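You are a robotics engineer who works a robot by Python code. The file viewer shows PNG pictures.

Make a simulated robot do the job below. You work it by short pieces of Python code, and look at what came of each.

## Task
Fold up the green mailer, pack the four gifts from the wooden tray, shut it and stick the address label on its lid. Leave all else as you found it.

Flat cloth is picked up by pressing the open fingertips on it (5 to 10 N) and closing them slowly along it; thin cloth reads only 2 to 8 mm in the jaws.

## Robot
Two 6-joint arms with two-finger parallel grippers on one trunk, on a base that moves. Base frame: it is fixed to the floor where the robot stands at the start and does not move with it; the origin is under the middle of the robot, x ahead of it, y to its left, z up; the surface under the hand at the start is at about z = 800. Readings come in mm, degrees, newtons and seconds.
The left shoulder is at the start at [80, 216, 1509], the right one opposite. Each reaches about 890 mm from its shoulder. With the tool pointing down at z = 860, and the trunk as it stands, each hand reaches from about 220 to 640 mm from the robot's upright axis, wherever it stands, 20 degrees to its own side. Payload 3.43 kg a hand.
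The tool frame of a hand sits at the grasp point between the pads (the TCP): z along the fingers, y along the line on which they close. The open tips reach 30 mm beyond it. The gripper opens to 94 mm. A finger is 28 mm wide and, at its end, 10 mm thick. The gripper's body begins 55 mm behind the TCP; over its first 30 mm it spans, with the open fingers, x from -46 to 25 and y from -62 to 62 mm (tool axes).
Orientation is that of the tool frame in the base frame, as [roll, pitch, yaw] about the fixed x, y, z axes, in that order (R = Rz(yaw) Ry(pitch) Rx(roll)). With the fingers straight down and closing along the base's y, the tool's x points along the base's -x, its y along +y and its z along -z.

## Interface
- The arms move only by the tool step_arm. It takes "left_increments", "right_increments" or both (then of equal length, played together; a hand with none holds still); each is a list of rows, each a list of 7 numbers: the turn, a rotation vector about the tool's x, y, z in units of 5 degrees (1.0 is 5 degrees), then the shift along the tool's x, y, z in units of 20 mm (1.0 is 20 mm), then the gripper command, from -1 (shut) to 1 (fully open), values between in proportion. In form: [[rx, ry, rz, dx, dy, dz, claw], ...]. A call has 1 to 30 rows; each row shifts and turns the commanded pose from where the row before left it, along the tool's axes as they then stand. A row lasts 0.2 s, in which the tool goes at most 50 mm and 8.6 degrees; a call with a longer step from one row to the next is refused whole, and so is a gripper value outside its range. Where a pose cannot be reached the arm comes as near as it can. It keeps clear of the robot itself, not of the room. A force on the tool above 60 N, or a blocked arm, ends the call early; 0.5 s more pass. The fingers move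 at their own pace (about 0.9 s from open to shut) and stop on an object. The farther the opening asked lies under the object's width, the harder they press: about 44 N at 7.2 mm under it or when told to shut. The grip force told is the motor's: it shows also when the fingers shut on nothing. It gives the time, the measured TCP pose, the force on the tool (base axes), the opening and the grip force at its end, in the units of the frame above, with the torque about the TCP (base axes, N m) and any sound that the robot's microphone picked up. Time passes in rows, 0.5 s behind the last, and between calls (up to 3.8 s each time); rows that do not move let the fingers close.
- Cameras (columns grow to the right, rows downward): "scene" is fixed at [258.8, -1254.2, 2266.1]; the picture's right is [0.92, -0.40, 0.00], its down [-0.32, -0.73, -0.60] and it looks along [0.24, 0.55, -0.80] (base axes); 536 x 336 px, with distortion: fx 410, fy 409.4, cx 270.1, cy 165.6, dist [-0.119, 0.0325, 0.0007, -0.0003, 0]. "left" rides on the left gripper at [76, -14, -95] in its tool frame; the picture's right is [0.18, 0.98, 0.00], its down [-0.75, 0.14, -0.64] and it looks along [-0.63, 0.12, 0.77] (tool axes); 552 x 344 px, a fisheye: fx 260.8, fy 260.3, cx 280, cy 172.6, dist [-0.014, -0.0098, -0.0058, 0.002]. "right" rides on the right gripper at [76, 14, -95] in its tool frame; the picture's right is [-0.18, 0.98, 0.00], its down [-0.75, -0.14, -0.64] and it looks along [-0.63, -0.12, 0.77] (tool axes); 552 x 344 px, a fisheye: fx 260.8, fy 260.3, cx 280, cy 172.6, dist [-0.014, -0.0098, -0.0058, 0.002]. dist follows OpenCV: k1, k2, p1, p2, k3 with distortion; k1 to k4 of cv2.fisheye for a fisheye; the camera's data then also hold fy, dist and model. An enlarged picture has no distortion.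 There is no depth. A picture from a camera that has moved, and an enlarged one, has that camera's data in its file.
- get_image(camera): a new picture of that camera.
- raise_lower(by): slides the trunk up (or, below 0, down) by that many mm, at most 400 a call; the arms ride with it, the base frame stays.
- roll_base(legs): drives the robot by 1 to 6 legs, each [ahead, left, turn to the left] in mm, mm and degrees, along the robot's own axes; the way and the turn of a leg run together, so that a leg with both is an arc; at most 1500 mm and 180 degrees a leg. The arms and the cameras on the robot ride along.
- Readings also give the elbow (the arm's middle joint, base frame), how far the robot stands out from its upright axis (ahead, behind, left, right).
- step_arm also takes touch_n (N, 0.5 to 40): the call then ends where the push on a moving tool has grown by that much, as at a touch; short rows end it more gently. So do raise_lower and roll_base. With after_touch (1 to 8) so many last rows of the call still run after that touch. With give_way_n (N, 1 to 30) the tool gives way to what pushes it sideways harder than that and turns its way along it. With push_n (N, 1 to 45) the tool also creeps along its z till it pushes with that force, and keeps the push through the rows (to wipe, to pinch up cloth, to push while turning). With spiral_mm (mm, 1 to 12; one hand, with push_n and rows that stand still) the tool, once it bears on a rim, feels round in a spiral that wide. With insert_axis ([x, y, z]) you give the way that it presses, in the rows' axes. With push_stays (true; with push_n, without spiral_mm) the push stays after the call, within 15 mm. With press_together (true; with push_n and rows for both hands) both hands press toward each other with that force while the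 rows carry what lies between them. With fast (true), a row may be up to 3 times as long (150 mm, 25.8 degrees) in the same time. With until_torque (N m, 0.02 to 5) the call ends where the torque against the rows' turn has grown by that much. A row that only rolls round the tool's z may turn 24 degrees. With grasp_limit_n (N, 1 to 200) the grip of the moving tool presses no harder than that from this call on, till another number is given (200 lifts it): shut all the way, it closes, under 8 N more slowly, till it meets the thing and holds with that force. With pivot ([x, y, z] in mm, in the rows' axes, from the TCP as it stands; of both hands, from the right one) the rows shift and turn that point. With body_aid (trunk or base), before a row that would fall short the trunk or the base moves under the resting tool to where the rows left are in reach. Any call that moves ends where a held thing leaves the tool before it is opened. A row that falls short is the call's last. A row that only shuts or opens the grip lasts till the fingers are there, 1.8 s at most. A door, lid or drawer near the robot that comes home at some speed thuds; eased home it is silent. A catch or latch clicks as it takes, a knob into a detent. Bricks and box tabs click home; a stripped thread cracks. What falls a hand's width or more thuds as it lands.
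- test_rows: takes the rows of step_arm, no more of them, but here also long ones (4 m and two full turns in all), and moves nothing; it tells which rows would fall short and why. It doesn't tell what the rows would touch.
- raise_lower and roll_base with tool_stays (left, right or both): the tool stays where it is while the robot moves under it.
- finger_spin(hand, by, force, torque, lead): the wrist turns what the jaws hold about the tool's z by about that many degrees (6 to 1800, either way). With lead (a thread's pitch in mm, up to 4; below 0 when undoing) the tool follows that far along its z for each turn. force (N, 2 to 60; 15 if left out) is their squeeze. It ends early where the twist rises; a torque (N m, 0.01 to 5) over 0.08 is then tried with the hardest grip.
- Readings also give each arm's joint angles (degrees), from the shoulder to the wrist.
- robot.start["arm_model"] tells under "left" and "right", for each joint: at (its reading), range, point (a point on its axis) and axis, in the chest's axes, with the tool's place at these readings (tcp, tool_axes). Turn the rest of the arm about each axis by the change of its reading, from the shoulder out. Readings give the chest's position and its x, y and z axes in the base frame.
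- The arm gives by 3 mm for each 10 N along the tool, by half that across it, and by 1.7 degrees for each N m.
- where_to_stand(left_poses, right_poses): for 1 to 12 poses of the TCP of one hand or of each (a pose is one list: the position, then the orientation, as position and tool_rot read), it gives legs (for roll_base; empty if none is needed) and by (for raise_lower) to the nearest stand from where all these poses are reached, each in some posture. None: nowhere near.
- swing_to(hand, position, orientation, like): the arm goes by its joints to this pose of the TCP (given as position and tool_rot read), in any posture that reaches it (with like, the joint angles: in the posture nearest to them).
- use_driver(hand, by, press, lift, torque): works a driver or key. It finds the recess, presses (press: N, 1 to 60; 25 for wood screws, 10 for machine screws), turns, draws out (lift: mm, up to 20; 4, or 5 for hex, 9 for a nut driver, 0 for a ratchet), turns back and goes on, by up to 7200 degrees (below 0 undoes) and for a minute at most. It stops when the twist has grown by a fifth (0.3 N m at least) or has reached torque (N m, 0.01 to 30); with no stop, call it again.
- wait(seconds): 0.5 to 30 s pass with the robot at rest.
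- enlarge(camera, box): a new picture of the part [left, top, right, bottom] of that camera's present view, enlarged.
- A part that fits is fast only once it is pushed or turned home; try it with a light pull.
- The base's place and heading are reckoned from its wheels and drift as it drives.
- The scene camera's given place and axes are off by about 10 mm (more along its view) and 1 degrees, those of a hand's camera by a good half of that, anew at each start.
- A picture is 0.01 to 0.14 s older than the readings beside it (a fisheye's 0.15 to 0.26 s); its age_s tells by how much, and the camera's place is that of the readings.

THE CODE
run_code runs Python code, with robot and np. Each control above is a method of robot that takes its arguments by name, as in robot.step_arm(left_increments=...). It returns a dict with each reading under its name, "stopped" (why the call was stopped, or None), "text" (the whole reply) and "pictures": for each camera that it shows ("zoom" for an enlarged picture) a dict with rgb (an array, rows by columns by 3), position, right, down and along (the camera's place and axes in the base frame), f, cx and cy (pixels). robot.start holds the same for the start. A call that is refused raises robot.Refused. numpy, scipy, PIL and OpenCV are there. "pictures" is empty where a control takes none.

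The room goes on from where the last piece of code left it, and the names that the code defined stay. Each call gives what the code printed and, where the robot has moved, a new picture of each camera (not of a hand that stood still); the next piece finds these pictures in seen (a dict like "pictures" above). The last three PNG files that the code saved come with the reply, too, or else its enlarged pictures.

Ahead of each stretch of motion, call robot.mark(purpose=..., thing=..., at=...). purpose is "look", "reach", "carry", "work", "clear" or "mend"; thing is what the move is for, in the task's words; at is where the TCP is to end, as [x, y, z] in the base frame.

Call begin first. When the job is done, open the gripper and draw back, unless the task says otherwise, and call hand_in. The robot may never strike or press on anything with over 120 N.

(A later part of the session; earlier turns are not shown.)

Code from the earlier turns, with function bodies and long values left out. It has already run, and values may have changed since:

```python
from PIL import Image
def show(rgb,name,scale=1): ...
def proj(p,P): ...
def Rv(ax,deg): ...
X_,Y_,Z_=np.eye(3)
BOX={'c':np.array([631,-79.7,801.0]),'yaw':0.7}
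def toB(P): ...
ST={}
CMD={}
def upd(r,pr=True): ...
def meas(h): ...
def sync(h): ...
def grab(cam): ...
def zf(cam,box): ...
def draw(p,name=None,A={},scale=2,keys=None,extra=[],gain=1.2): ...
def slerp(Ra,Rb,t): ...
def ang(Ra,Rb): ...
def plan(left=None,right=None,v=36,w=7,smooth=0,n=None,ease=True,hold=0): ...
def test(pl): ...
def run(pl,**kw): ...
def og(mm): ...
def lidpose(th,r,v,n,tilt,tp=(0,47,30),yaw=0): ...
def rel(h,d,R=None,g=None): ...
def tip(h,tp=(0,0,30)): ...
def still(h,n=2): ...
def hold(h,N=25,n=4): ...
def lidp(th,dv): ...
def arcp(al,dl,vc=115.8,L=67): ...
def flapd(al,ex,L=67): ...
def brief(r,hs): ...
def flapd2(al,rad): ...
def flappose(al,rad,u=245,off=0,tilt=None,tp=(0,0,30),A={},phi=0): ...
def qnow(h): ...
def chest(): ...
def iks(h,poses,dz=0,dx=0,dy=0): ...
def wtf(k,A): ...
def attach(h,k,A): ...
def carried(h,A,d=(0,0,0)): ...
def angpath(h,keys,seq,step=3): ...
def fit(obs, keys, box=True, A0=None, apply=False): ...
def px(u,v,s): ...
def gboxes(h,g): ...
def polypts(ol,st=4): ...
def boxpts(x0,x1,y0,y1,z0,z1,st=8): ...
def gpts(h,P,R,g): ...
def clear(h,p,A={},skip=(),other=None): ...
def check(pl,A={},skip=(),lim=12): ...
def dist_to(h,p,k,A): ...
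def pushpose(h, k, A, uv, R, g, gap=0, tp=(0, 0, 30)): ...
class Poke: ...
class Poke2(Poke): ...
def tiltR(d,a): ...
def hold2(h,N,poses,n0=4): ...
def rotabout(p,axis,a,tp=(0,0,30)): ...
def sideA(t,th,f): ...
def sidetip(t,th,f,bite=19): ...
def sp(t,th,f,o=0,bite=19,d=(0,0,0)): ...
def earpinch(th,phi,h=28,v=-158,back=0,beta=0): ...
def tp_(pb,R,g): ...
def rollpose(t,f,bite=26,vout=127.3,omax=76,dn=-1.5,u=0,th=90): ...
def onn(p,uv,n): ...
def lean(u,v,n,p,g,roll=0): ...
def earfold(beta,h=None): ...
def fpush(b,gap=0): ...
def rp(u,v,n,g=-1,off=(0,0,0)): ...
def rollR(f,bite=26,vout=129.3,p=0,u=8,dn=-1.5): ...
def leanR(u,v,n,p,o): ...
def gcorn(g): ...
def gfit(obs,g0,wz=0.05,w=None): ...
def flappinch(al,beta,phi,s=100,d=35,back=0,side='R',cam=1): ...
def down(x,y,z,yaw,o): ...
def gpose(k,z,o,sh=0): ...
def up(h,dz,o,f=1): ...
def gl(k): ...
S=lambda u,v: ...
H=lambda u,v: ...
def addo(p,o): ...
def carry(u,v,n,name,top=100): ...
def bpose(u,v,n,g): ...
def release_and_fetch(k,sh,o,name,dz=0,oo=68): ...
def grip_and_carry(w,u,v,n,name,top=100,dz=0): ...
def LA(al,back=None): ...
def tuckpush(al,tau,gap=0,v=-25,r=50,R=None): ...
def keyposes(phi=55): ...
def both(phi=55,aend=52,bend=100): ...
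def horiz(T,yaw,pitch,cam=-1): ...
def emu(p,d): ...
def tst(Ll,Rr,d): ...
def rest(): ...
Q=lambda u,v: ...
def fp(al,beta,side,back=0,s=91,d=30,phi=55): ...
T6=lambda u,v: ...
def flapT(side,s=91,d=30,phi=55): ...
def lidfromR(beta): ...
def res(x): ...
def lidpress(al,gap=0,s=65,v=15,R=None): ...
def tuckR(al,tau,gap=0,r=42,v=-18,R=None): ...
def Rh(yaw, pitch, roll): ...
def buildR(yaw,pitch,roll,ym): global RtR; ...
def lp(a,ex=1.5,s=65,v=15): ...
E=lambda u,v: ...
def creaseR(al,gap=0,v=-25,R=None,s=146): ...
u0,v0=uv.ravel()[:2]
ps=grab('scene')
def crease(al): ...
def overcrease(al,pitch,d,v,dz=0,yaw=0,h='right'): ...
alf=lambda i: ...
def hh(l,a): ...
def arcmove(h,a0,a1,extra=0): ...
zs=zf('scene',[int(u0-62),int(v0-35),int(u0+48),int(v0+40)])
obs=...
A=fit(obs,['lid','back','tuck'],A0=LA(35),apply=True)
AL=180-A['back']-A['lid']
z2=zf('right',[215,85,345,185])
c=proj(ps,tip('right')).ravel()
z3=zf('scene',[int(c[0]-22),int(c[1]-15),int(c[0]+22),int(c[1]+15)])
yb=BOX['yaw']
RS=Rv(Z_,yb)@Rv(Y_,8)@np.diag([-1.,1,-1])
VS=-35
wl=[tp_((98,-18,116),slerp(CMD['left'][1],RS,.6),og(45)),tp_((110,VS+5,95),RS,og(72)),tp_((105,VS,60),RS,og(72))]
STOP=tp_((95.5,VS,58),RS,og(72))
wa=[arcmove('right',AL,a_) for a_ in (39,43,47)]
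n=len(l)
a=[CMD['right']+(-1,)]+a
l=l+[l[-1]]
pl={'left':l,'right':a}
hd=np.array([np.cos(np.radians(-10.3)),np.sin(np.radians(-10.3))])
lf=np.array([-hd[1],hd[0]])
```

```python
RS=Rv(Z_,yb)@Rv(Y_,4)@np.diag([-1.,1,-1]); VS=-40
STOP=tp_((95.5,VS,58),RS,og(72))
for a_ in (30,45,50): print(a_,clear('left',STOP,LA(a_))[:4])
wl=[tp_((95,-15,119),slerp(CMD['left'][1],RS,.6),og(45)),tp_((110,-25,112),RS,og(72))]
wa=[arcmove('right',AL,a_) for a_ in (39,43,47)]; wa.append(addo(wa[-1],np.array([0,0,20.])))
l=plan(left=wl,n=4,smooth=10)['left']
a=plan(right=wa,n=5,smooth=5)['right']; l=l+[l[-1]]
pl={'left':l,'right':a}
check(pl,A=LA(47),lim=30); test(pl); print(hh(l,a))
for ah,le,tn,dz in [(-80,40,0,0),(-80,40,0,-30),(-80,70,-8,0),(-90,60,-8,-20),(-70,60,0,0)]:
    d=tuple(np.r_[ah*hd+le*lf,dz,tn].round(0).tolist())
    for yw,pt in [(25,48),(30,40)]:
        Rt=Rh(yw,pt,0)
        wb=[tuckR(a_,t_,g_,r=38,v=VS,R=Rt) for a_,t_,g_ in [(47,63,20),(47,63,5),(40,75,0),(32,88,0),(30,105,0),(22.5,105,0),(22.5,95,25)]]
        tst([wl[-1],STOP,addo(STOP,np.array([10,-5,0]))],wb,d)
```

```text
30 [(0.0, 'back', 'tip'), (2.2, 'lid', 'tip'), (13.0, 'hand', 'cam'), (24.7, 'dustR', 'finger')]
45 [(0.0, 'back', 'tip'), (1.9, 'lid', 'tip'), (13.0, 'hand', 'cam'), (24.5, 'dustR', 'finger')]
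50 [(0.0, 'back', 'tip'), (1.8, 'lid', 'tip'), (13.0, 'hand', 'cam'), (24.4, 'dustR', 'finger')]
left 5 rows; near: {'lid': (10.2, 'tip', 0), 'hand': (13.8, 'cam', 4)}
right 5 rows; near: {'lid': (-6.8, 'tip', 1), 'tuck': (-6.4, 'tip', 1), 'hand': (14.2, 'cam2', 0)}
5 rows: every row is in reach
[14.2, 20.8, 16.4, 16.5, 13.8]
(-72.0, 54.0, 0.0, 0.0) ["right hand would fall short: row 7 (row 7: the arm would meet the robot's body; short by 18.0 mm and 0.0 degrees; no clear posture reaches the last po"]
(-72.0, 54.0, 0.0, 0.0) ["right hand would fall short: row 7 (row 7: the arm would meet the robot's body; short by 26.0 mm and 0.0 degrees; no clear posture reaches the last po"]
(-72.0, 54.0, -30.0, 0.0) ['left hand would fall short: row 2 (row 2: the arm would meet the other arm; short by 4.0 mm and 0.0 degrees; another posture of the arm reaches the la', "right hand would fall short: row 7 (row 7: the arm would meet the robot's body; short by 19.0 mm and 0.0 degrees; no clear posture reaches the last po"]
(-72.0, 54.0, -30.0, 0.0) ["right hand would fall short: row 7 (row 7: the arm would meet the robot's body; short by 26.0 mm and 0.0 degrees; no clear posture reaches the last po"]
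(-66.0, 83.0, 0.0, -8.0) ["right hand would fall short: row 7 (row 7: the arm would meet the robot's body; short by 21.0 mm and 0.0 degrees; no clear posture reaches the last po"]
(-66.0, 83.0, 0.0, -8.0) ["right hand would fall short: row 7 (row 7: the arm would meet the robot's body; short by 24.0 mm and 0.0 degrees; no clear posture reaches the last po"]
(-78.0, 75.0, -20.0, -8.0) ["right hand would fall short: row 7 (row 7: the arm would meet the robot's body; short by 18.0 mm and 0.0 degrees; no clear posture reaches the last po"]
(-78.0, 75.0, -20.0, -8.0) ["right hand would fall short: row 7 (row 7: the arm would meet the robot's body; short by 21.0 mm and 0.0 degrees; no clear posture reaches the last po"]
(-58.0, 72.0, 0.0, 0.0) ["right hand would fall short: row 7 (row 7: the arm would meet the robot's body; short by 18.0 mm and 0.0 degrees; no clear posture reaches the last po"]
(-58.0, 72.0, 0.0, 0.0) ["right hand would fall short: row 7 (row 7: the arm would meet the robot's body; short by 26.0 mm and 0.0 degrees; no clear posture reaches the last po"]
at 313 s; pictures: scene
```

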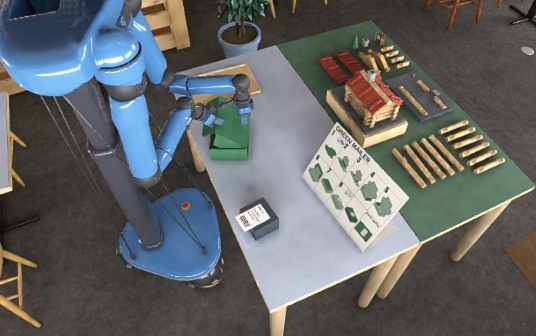

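```python
robot.mark(purpose='mend',thing='lid of the green mailer',at=pl['right'][-1][0].round(0).tolist())
r=run(pl)
zs=zf('scene',[int(u0-62),int(v0-35),int(u0+48),int(v0+40)])
draw(zs,'a.png',A=LA(42),scale=2,keys=['lid','tuck','dustR','front','outR'])
for h in ('left','right'): print(h,toB(tip(h)).round(1))
```

```text
t 314.4 stopped: None []
   left P [675.7 -81.  942.8] c-m [-0.7 -1.8  1.6] 0.2 F [0.8, 0.7, 0.2] T [-0.02, -0.02, -0.02] open 71.4 0.0 q [-20, 15, 0, 79, 0, -98, 6]
   right P [ 537.4  -61.7 1039.4] c-m [-0.2  1.6 -1.4] 0.4 F [0.2, -0.4, -0.2] T [-0.03, -0.03, -0.03] open 0.0 33.9 q [-55, -13, 0, 120, -19, -74, 30]
left [109.9 -23.  110.4]
right [ -7.6 -50.7 213.4]
at 314 s; pictures: scene, right, left, a.png
```

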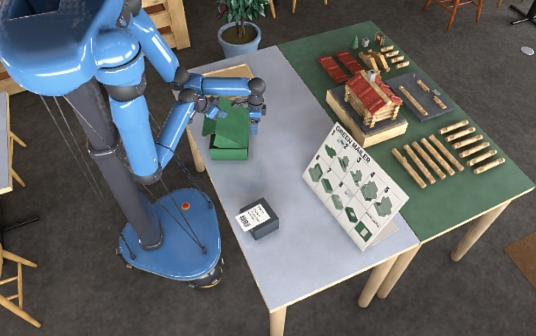

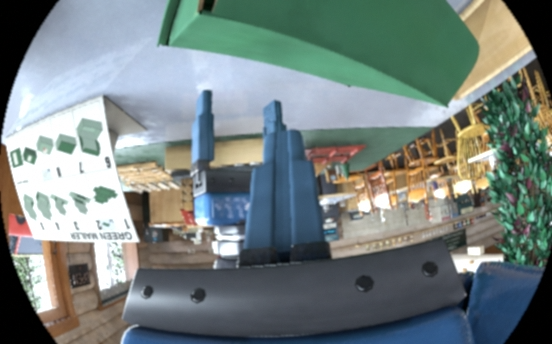

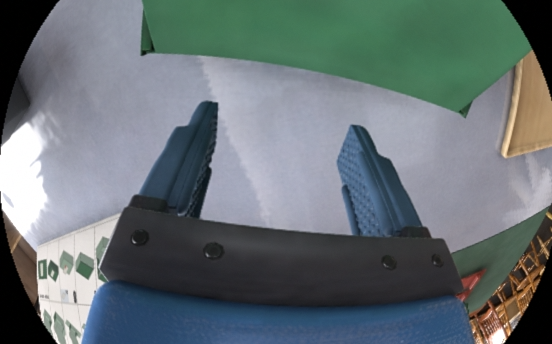

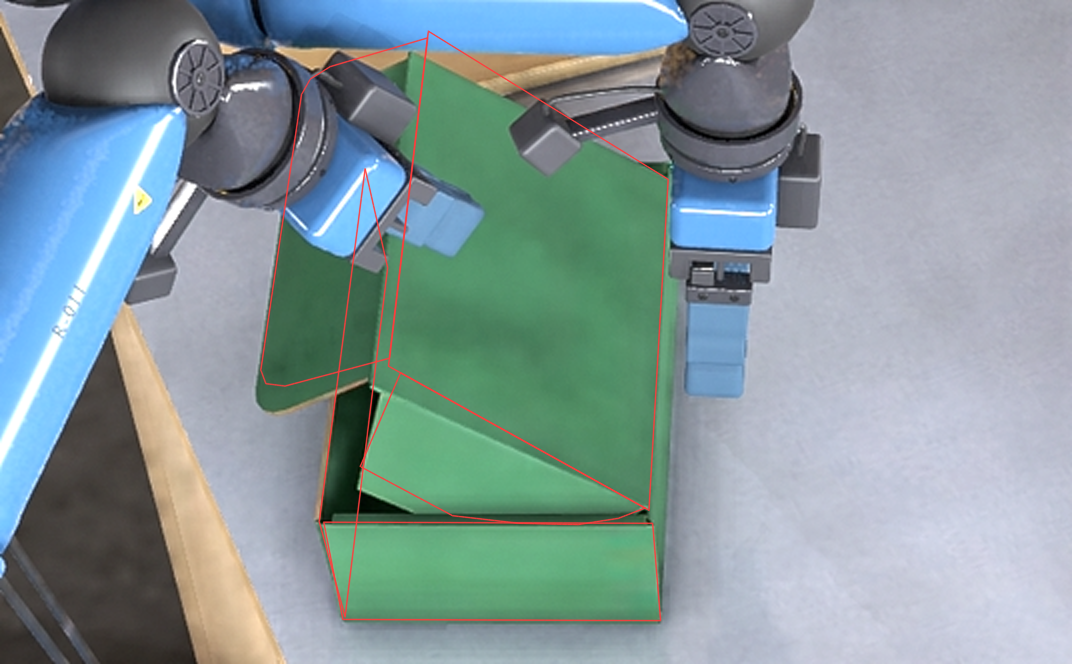

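```python
RS=Rv(Z_,yb)@np.diag([-1.,1,-1]); VS=-40
STOP=tp_((95.5,VS,58),RS,og(72))
print(clear('left',STOP,LA(37))[:4])
for ah,le,tn,dz in [(-100,30,0,0),(-105,50,0,0),(-110,50,-5,0),(-95,20,-6,0),(-120,40,0,-30)]:
    d=tuple(np.r_[ah*hd+le*lf,dz,tn].round(0).tolist())
    Rt=Rh(25,50,0)
    wb=[tuckR(a_,t_,g_,r=38,v=VS,R=Rt) for a_,t_,g_ in [(35,63,20),(35,63,0),(34,75,0),(32,88,0),(30,105,0),(22.5,105,0),(22.5,100,12)]]
    tst([CMD['left'],STOP,addo(STOP,np.array([10,-5,0]))],wb,d)
print({k:v for k,v in ST.items() if 'robot' in k or 'stands' in k or 'trunk' in k})
```

```text
[(-0.1, 'back', 'tip'), (0.7, 'lid', 'tip'), (1.4, 'hand', 'cam'), (24.1, 'dustR', 'finger')]
(-93.0, 47.0, 0.0, 0.0) ['every row is in reach']
(-94.0, 68.0, 0.0, 0.0) ['every row is in reach']
(-99.0, 69.0, 0.0, -5.0) ['every row is in reach']
(-90.0, 37.0, 0.0, -6.0) ["right hand would fall short: row 1, 2, 3, 4, 5, 6, 7 (row 1: the arm would meet the robot's body; short by 25.0 mm and 3.0 degrees; no clear posture r"]
(-111.0, 61.0, -30.0, 0.0) ['every row is in reach']
{'trunk travel left (down, up)': [-834.0, 6.0], 'robot x, y, heading': [182.9, -56.3, -10.3], 'stands out': [554.0, 367.0, 343.0, 342.0]}
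at 314 s; pictures: scene
```

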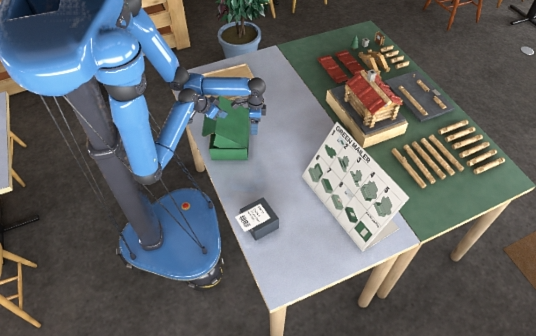

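```python
robot.mark(purpose='reach',thing='tuck flap of the green mailer',at=(CMD['right'][0]+[-94,68,0]).round(0).tolist())
r=upd(robot.roll_base(legs=[[-105,50,0]],tool_stays='left')); sync('left'); sync('right'); brief(r,{})
print(ST['robot x, y, heading'],chest())
zs=zf('scene',[int(u0-62),int(v0-35),int(u0+48),int(v0+40)])
pR=grab('right'); pL=grab('left')
draw(zs,'a.png',scale=2,keys=['lid','tuck','dustR','front','outR'])
draw(pR,'b.png',scale=2,keys=['lid','tuck','front','outR'],gain=1.3)
draw(pL,'c.png',scale=2,keys=['lid','back','ridgeL','ridgeR'],gain=1.3)
for h in ('left','right'): print(h,toB(tip(h)).round(1))
```

```text
t 317.5 stopped: None
left_position: [677.3, -83.4, 943.5] | left_tool_rot: [180.0, -4.0, 155.6] | left_force: [-0.4, 0.1, 1.4] | left_wrist_torque: [0.0, -0.02, 0.03] | left_opening: 71.4 | left_grasp_force: 0.0 | left_joint angles: [-21.4, 40.6, 0.0, 37.3, 0.5, -81.8, 7.2] | right_position: [444.3, 4.1, 1037.6] | right_tool_rot: [-179.9, 38.4, -165.2] | right_force: [0.6, -0.3, 0.4] | right_wrist_torque: [0.03, -0.01, 0.01] | right_opening: 0.0 | right_grasp_force: 33.6 | right_joint angles: [-55.1, -13.1, 0.0, 120.3, -19.0, -73.7, 29.8] | robot x, y, heading: [89.6, 10.3, -10.5] | chest position: [90.6, 10.2, 1502.1] | stops so far: 1, the hardest at 79 N
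t 317.5 stopped: None []
   left P [677.3 -83.4 943.5] c-m [0. 0. 0.] 0.0 F [-0.4, 0.1, 1.4] T [0.0, -0.02, 0.03] open 71.4 0.0 q [-21, 41, 0, 37, 0, -82, 7]
   right P [ 444.3    4.1 1037.6] c-m [0. 0. 0.] 0.0 F [0.6, -0.3, 0.4] T [0.03, -0.01, 0.01] open 0.0 33.6 q [-55, -13, 0, 120, -19, -74, 30]
[89.6, 10.3, -10.5] [  90.6   10.2 1502.1]
left [112.3 -24.6 111.1]
right [-119.5  -29.1  211.6]
at 318 s; pictures: scene, right, a.png, b.png, c.png
```

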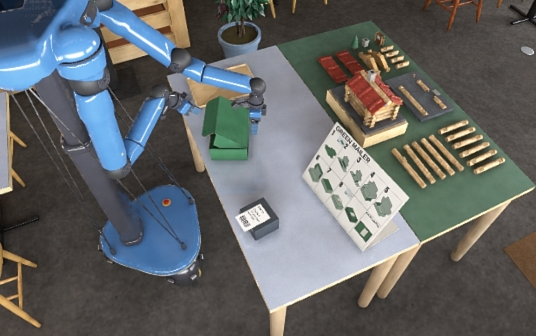

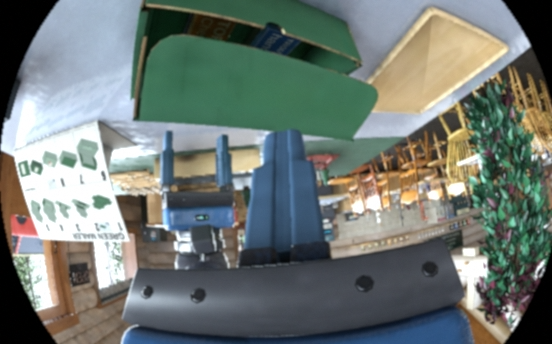

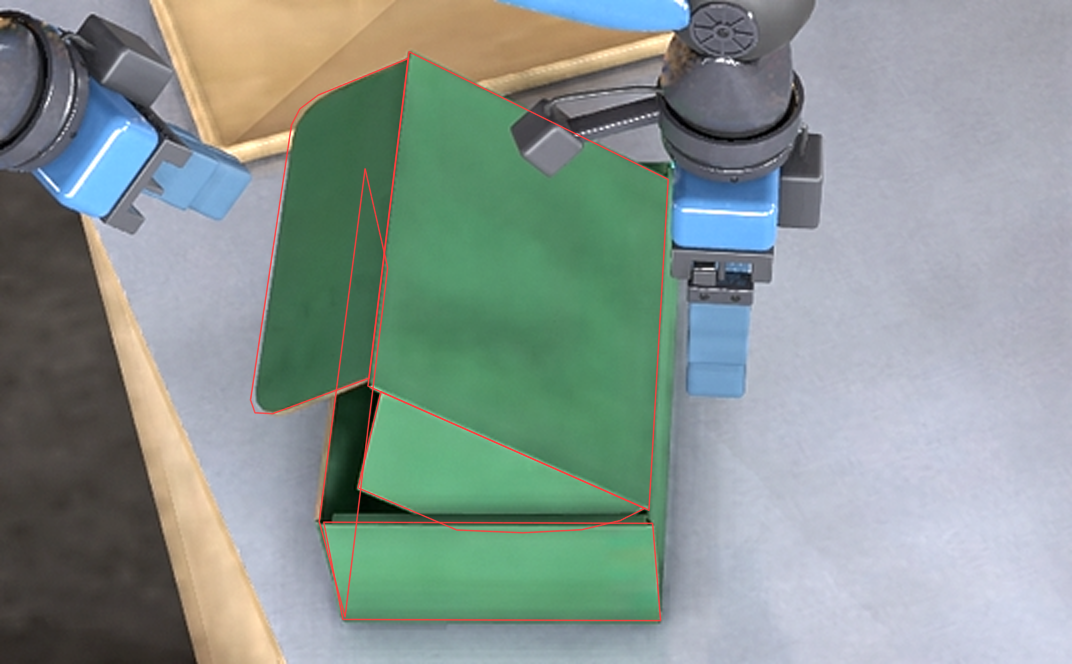

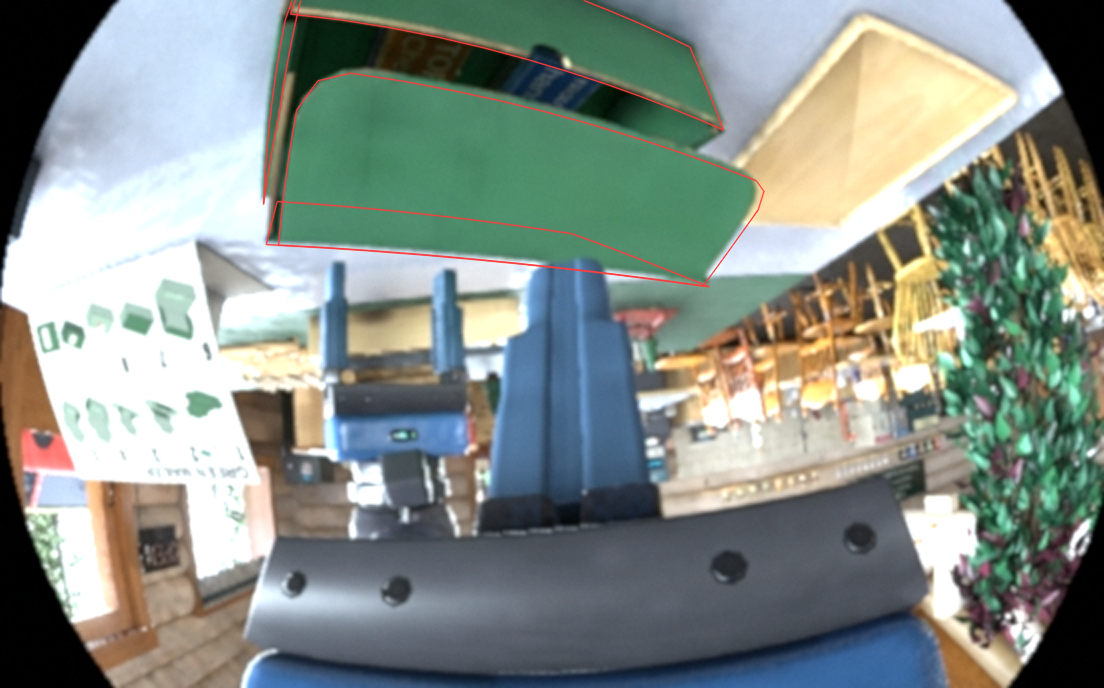

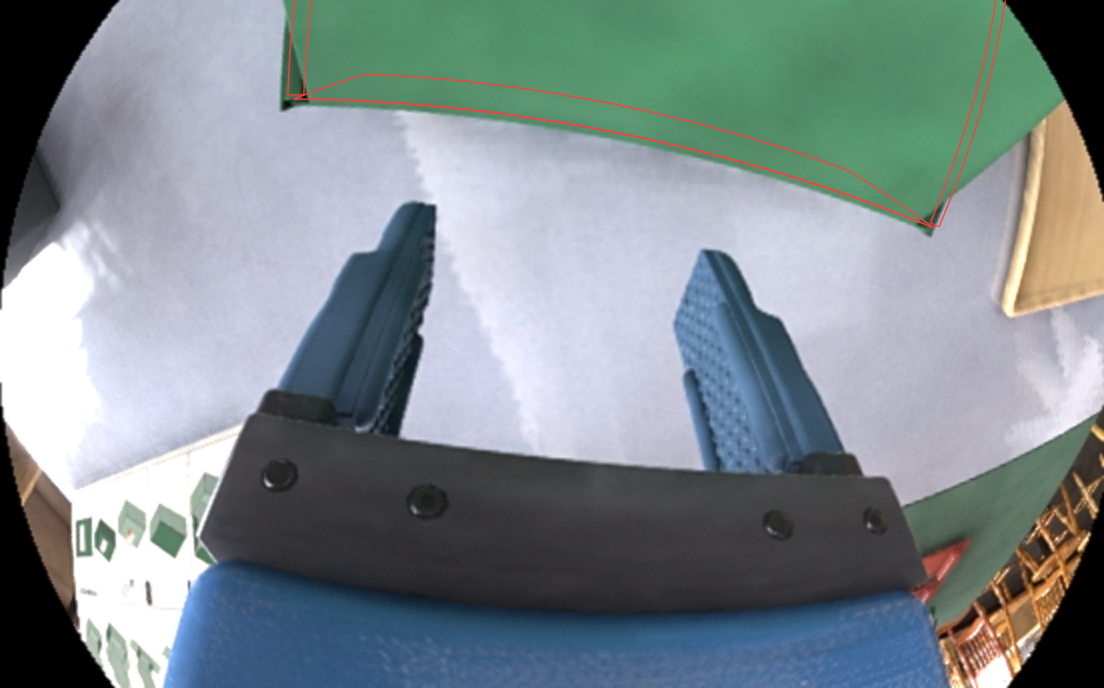

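```python
obs=[(pL,px(283,110,2),'outR',(81,-201.6,-1.3)),(pL,px(932,236,2),'outL',(81,201.6,-1.3)),
(pR,px(708,279,2),'lid',(314.1,114.3,-1.3)),(pR,px(268,241,2),'lid',(314.1,-114.3,-1.3)),(pR,px(292,12,2),'front',(-156.3,-122,-1.3)),(pR,px(721,131,2),'front',(-156.3,122,-1.3))]
c_old=BOX['c'].copy(); y_old=BOX['yaw']
A=fit(obs,[],apply=False)
# offset of scene camera against the arms
for h in ('left','right'):
    P,R=meas(h); print(h,((proj(zs,tip(h)).ravel()+.5)*2).round(0))
P,R=meas('left'); print([((proj(zs,P+R@[x,-(35.7+9),30]).ravel()+.5)*2).round(0) for x in (-14,14)],[((proj(zs,P+R@[x,(35.7+9),30]).ravel()+.5)*2).round(0) for x in (-14,14)])
P,R=meas('right'); print([((proj(zs,P+R@[x,y,30]).ravel()+.5)*2).round(0) for x in (-14,14) for y in (-9,9)])
```

```text
box [583.6 -14.3 802.5] -24.52 angles {} res [1.4 1.6 5.8 2.7 0.6 1.9]
left [720. 328.]
right [228. 191.]
[array([746., 397.]), array([689., 394.])] [array([751., 265.]), array([696., 262.])]
[array([255., 178.]), array([235., 158.]), array([222., 225.]), array([201., 204.])]
at 318 s; pictures: none, as the robot has not moved
```

```python
yb=BOX['yaw']; RS=Rv(Z_,yb)@np.diag([-1.,1,-1]); VS=-30; Rt=Rh(25,50,0)
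STOP=tp_((96,VS,56),RS,og(72))
def TK(al,tau,ex=2.0,r=38,gap=0):
    A=LA(al); A['tuck']=tau; p=tuckR(al,tau,gap,r=r,v=VS,R=Rt); return addo(p,ex*wtf('tuck',A)[0][:,2])
wl=[tp_((108,VS,80),RS,og(72)),tp_((105,VS,58),RS,og(72)),STOP]
wa=[TK(35.4,63,0,gap=22),TK(35.4,63,0,gap=4)]
l=plan(left=wl,n=5,smooth=8)['left']; a=plan(right=wa,n=6,smooth=10)['right']; l=l+[l[-1]]
wb=[TK(a_,t_,e_) for a_,t_,e_ in [(35.4,64,1.5),(35,72,2),(34,80,2.3),(33,88,2.6),(32,96,3),(31,104,3.2)]]
pl={'left':l,'right':a+wb+[wb[-1]]}; pl['left']=l+[l[-1]]*(len(wb)+1)
print([toB(p[0]+p[1]@[0,0,30]).round(0).tolist() for p in pl['right']])
check({h:p[:6] for h,p in pl.items()},lim=30); test(pl); print(hh(pl['left'],pl['right']))
```

```text
[[-117.0, -29.0, 207.0], [-111.0, -29.0, 198.0], [-105.0, -30.0, 190.0], [-99.0, -30.0, 180.0], [-92.0, -30.0, 168.0], [-89.0, -30.0, 161.0], [-86.0, -30.0, 155.0], [-84.0, -30.0, 148.0], [-82.0, -30.0, 140.0], [-81.0, -30.0, 135.0], [-79.0, -30.0, 130.0], [-77.0, -30.0, 124.0], [-77.0, -30.0, 124.0]]
left 6 rows; near: {'lid': (1.2, 'tip', 4), 'back': (0.3, 'tip', 4)}
right 6 rows; near: {'tuck': (3.9, 'tip', 5), 'lid': (24.0, 'tip', 5)}
13 rows: every row is in reach
[104.8, 89.3, 73.4, 61.5, 58.5, 58.5, 58.5, 58.5, 58.5, 58.5, 58.5, 58.5, 58.5]
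at 318 s; pictures: scene
```

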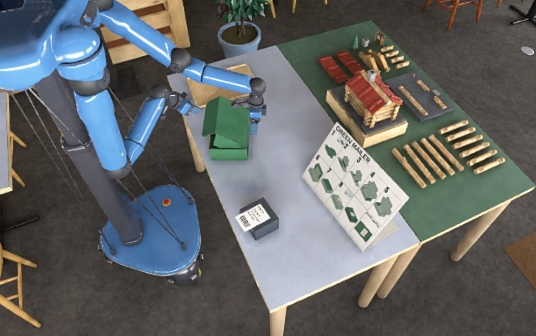

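```python
robot.mark(purpose='work',thing='tuck flap of the green mailer',at=wb[-1][0].round(0).tolist())
r=run(pl)
zs=zf('scene',[int(u0-52),int(v0-22),int(u0+28),int(v0+38)])
A=LA(31); A['tuck']=104
draw(zs,'a.png',A=A,scale=2,keys=['lid','tuck','front','outR'])
pR=grab('right'); draw(pR,'b.png',A=A,scale=2,keys=['tuck','front'],gain=1.3)
for h in ('left','right'): print(h,toB(tip(h)).round(1))
```

```text
t 320.4 stopped: None []
   left P [657.7 -81.4 889.4] c-m [ 0.6  0.6 -0.9] 0.2 F [2.3, -1.6, 0.0] T [-0.01, -0.1, 0.06] open 71.4 0.1 q [-22, 37, 0, 33, 0, -70, 8]
   right P [478.9  -9.1 951.6] c-m [ 2.6 -0.7 -1.9] 0.4 F [-5.4, 2.7, 3.0] T [0.0, -0.03, 0.08] open 0.0 34.4 q [-54, -9, 0, 100, -29, -63, 49]
left [ 95.8 -30.8  56.9]
right [-79.5 -30.3 126.2]
at 320 s; pictures: scene, right, left, a.png, b.png
```

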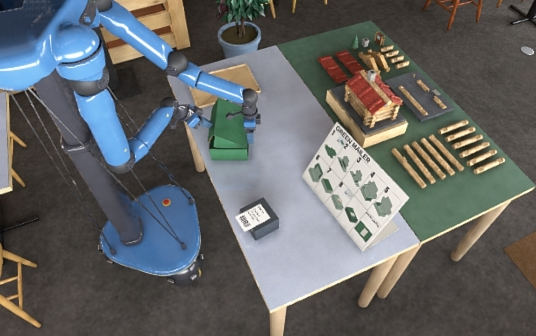

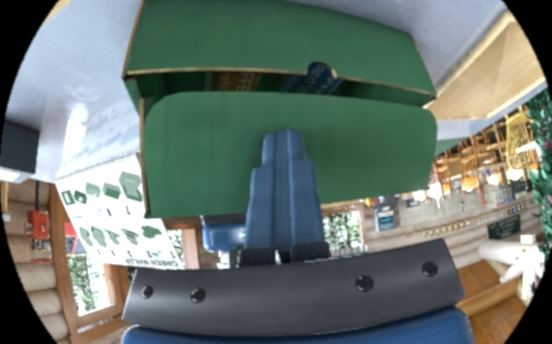

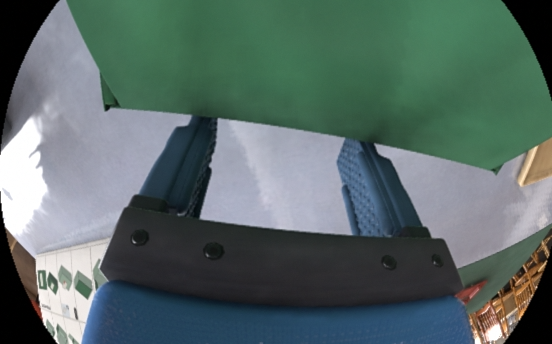

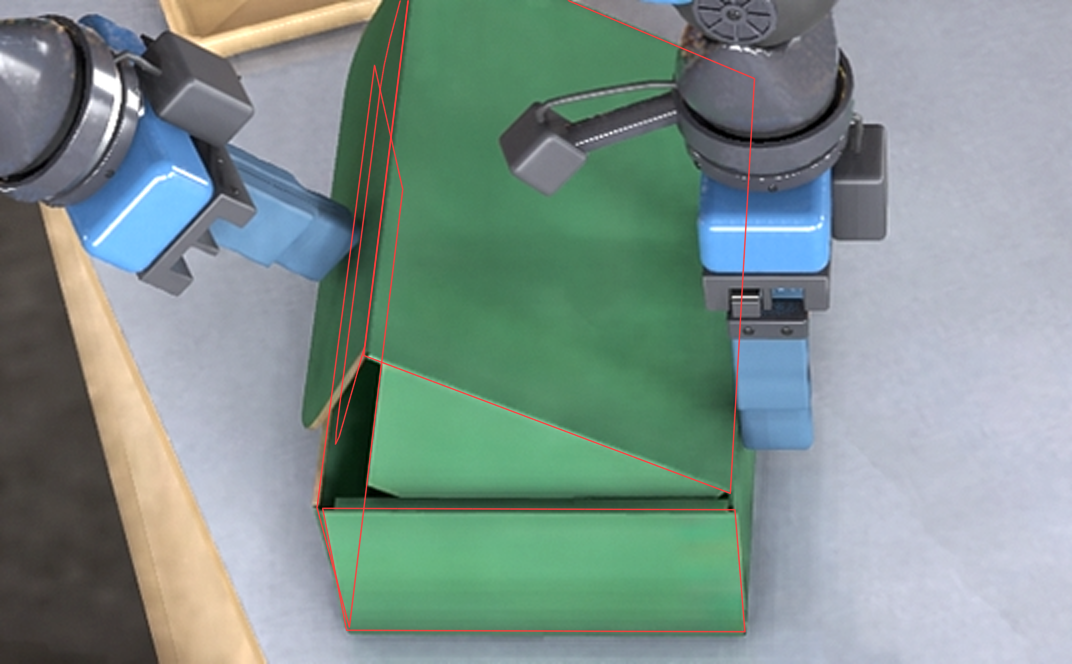

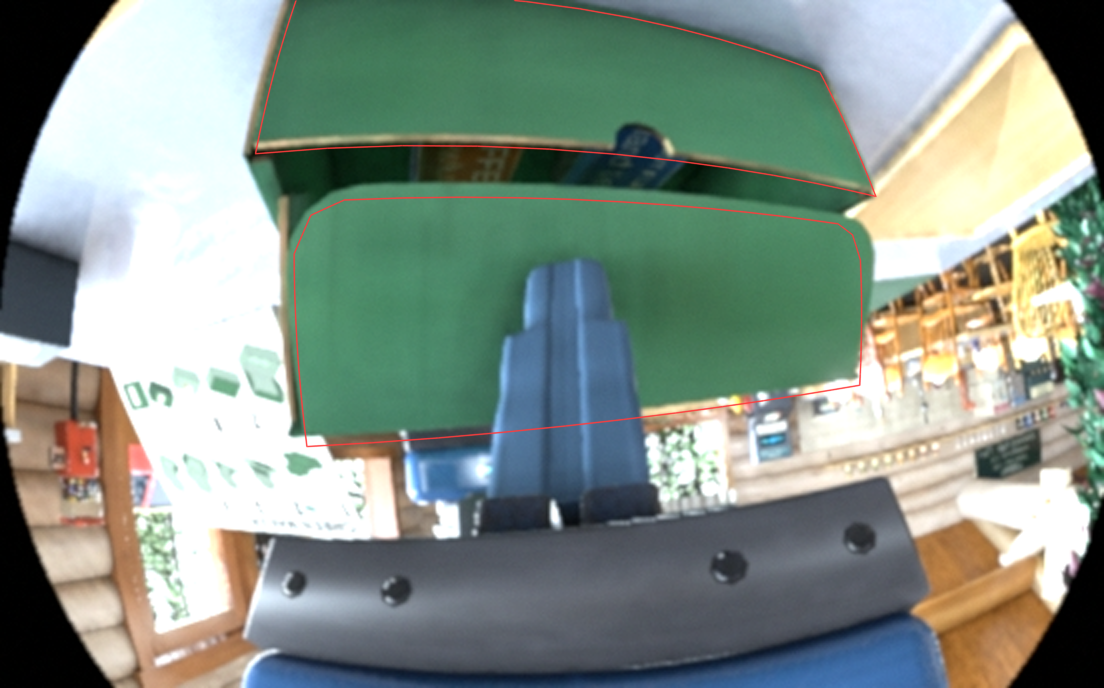

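```python
z1=zf('scene',[int(u0-38),int(v0+0),int(u0-8),int(v0+32)]); show(z1['rgb'],'b.png',2)
ims=[]
for t_ in (92,96,100):
    A=LA(31); A['tuck']=t_; im=draw(zs,None,A=A,scale=2,keys=['tuck']); ims.append(im[0:560,240:480])
Image.fromarray(np.hstack(ims)).resize((1440,1120)).save('a.png')
print(clear('right',meas('right')+(-1,),dict(LA(31),tuck=96))[:2])
```

```text
[(-2.4, 'tuck', 'tip'), (19.8, 'lid', 'finger')]
at 320 s; pictures: b.png, a.png
```

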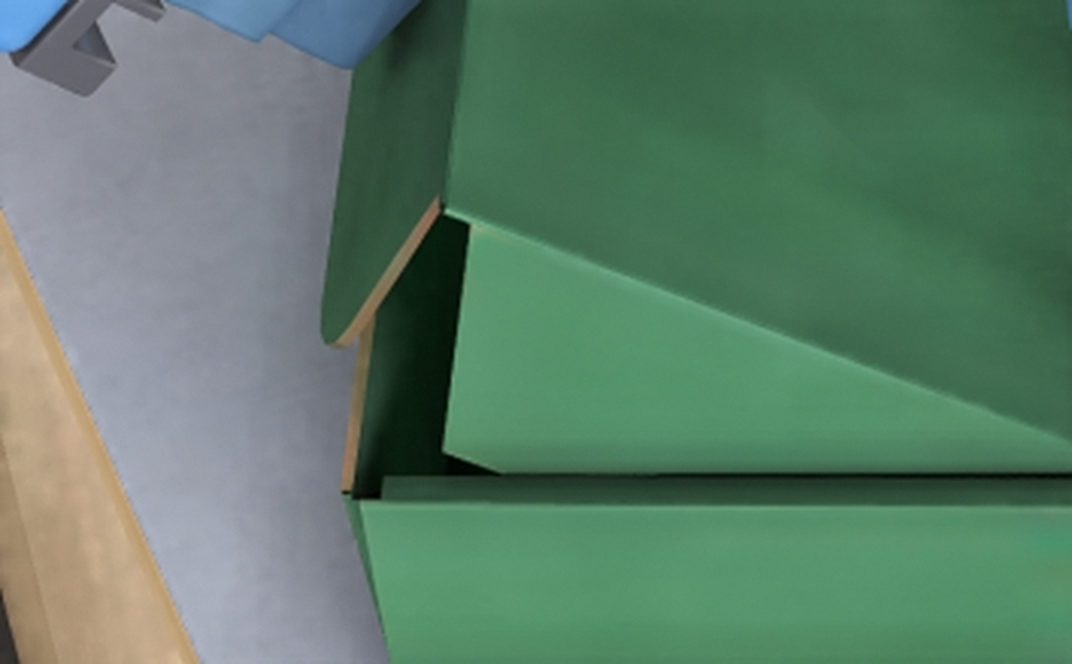

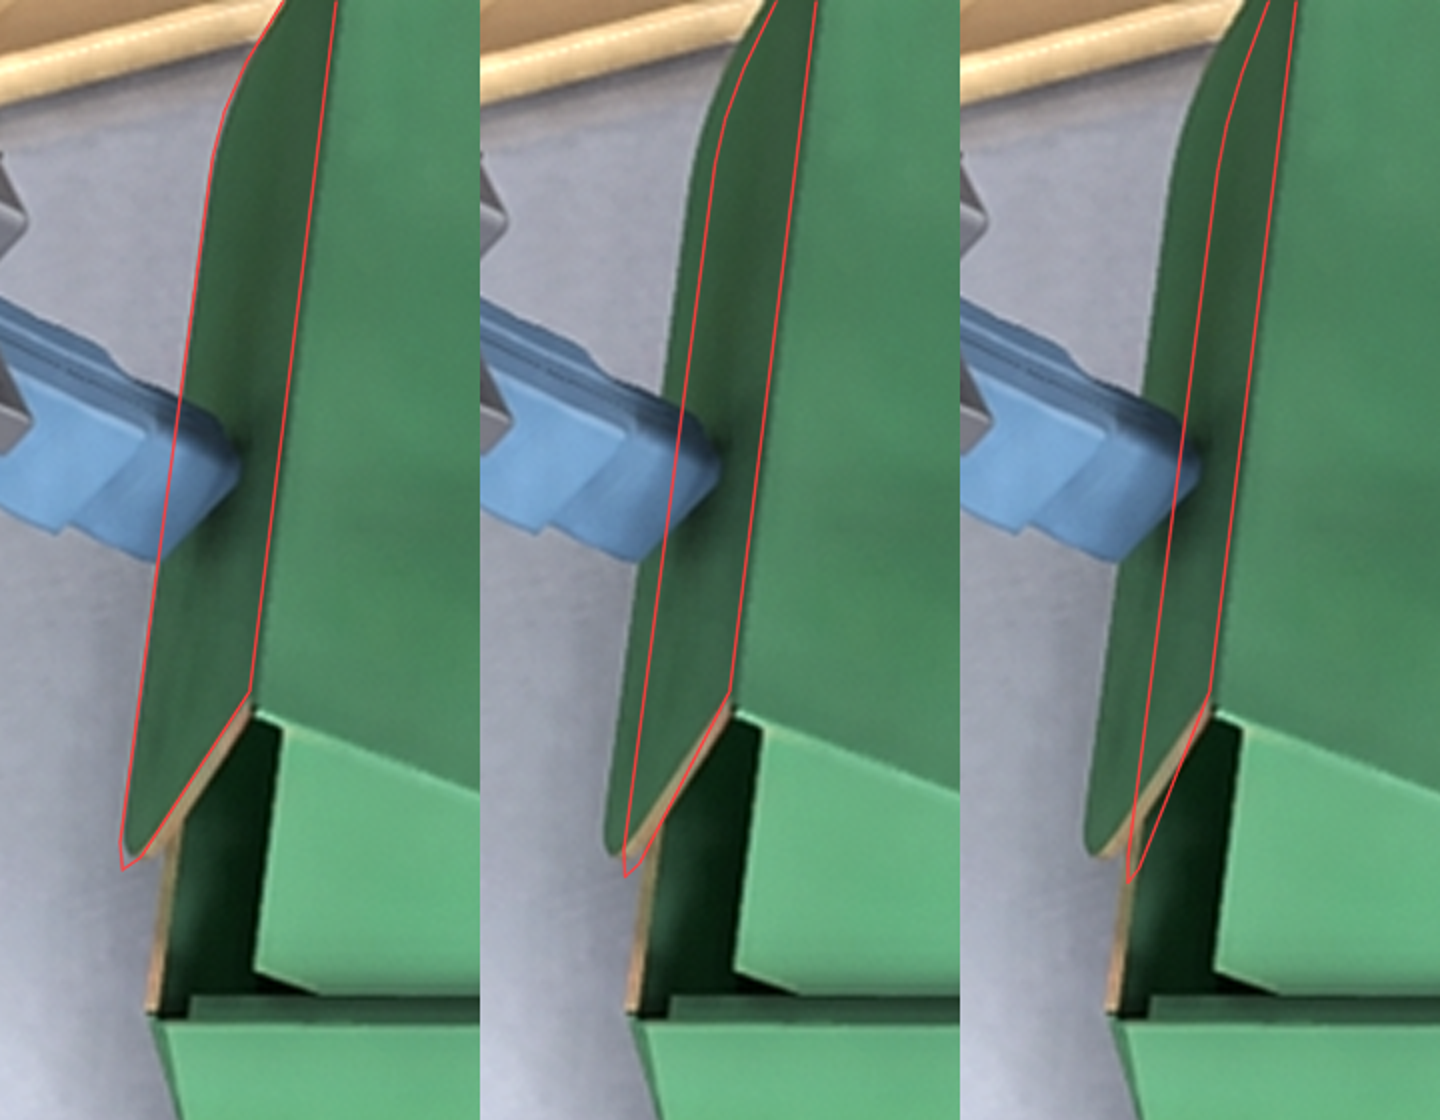

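```python
def TA(al,tau): return dict(LA(al),tuck=tau)
P,R=meas('right'); Cw=P+R@[-12,6,28]
Rw,tw=wtf('tuck',TA(31,93.5)); Ck=Rw.T@(Cw-tw); print(Ck.round(1),Ck[0]-314.1)
Pc0=CMD['right'][0].copy()
def TF(al,tau,ex=0):
    Rw,tw=wtf('tuck',TA(al,tau)); return (Pc0+(Rw@Ck+tw-Cw)+ex*Rw[:,2],Rt,-1)
pl={'right':[TF(31,98,.4),TF(30.5,102,.8),TF(30,105.5,1.1)]}
print([toB(p[0]+p[1]@[0,0,30]).round(1).tolist() for p in pl['right']])
r=run(pl)
zs=zf('scene',[int(u0-52),int(v0-22),int(u0+28),int(v0+38)])
ims=[]
for t_ in (100,104,108):
    im=draw(zs,None,A=TA(30,t_),scale=2,keys=['tuck']); ims.append(im[0:560,240:480])
Image.fromarray(np.hstack(ims)).resize((1440,1120)).save('a.png')
z1=zf('scene',[int(u0-38),int(v0+0),int(u0-8),int(v0+32)]); show(np.clip(z1['rgb']*1.4,0,255).astype(np.uint8),'b.png',2)
```

```text
[342.5 -21.5  -6.2] 28.357138451307264
[[-74.7, -30.0, 122.7], [-73.2, -30.0, 120.2], [-71.8, -30.0, 118.0]]
t 321.4 stopped: None []
   left P [658.2 -81.8 889.9] c-m [ 0.1  1.  -1.4] 0.3 F [3.0, -1.2, -0.5] T [-0.05, -0.13, 0.04] open 71.4 0.1 q [-22, 37, 0, 33, 0, -70, 8]
   right P [483.7 -10.9 945.1] c-m [ 2.5 -1.  -1.7] 0.1 F [-5.8, 2.8, 3.0] T [0.01, -0.03, 0.05] open 0.0 34.0 q [-53, -8, 0, 99, -29, -62, 49]
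at 321 s; pictures: scene, right, a.png, b.png
```

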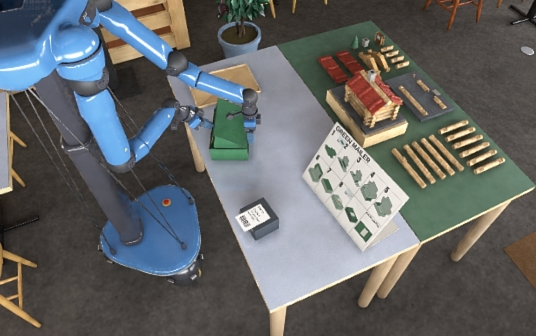

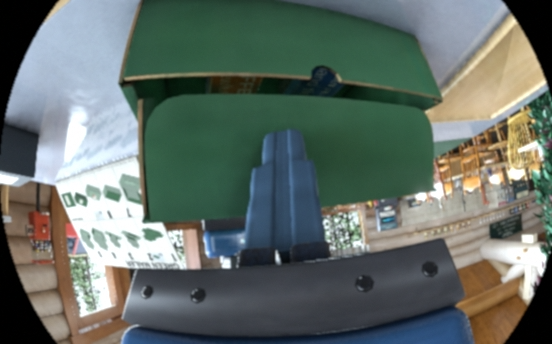

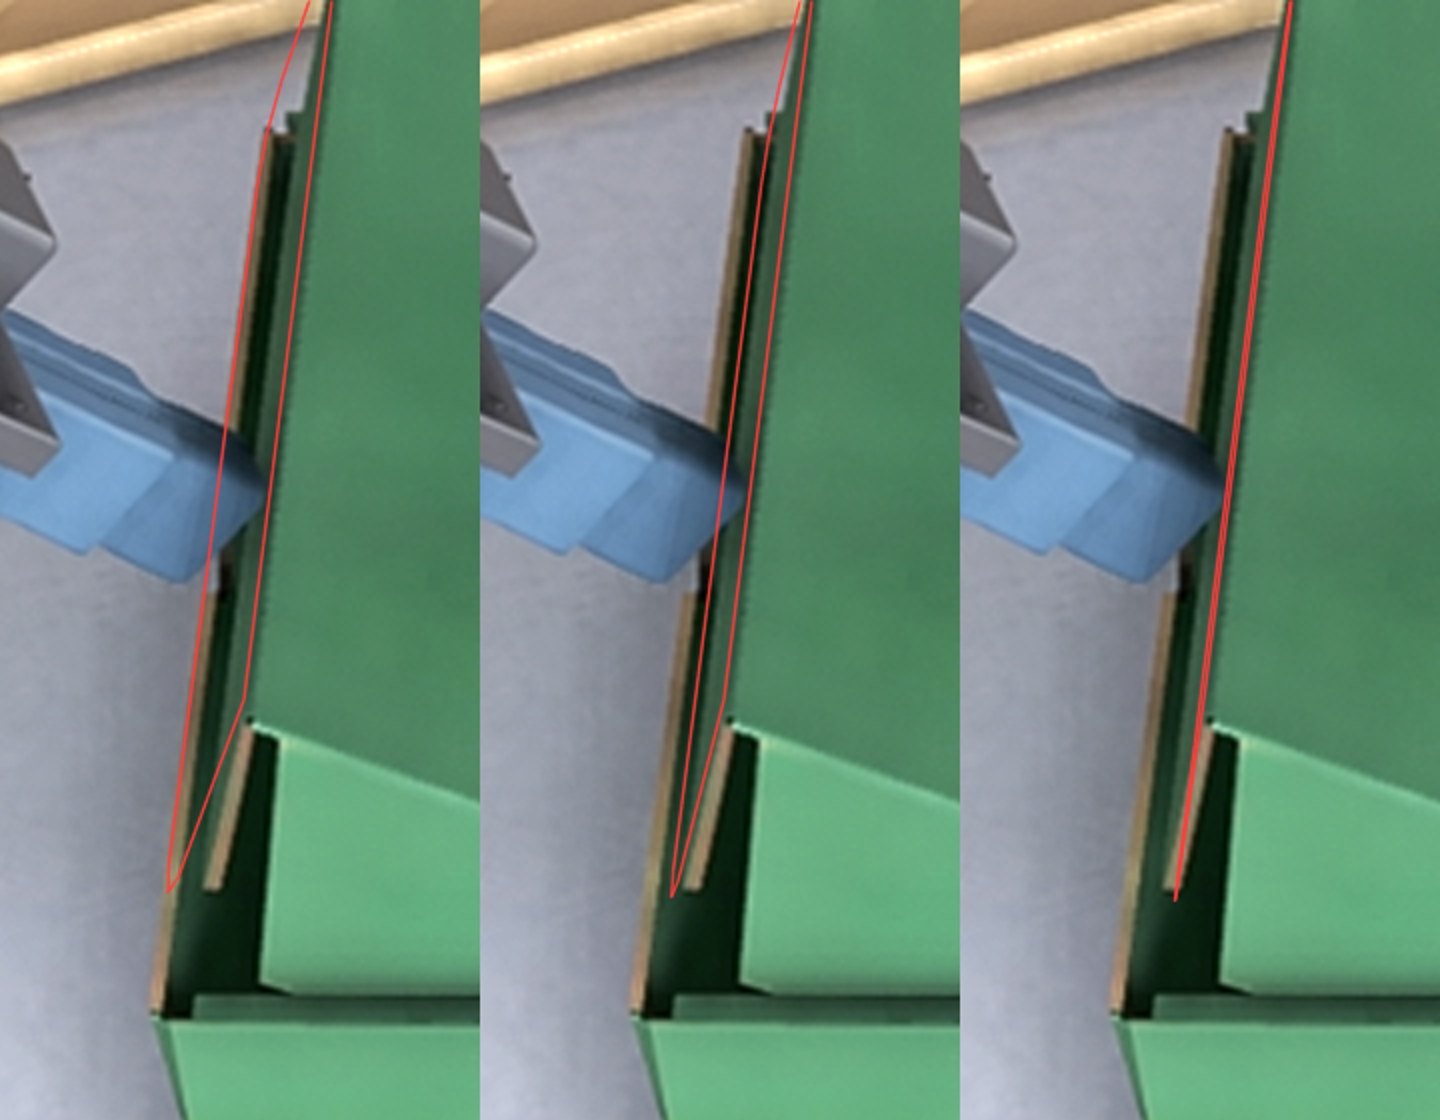

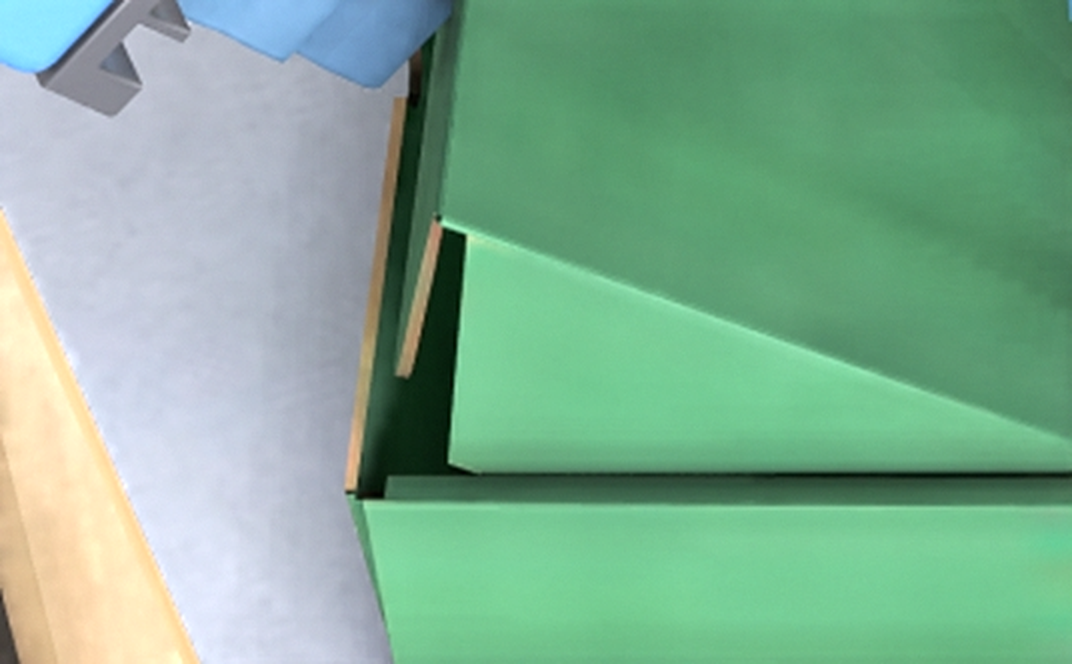

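```python
wb=[TF(a_,t_,1.1) for a_,t_ in [(28,105.5),(25.5,105.5),(23,105),(21,104),(19,103)]]
print(clear('right',wb[-1],TA(19,103),skip=('tuck','lid'))[:2])
pl={'right':wb}; test(pl)
robot.mark(purpose='work',thing='tuck flap of the green mailer',at=wb[-1][0].round(0).tolist())
r=run(pl,touch_n=12)
zs=zf('scene',[int(u0-52),int(v0-22),int(u0+28),int(v0+38)])
draw(zs,'a.png',A=TA(19,103),scale=2,keys=['lid','outR'])
```

```text
[(2.6, 'front', 'tip'), (50.7, 'dustR', 'rail')]
5 rows: every row is in reach
t 322.9 stopped: None []
   left P [658.  -82.3 889.7] c-m [ 0.3  1.5 -1.2] 0.2 F [3.5, -1.8, 0.1] T [-0.04, -0.1, 0.03] open 71.4 0.1 q [-22, 37, 0, 33, 0, -70, 8]
   right P [473.6  -7.7 917. ] c-m [ 4.8 -0.7 -2.5] 0.1 F [-4.4, 1.9, 2.1] T [0.03, -0.05, 0.04] open 0.0 34.3 q [-54, -8, 0, 93, -31, -58, 54]
at 323 s; pictures: scene, right, a.png
```

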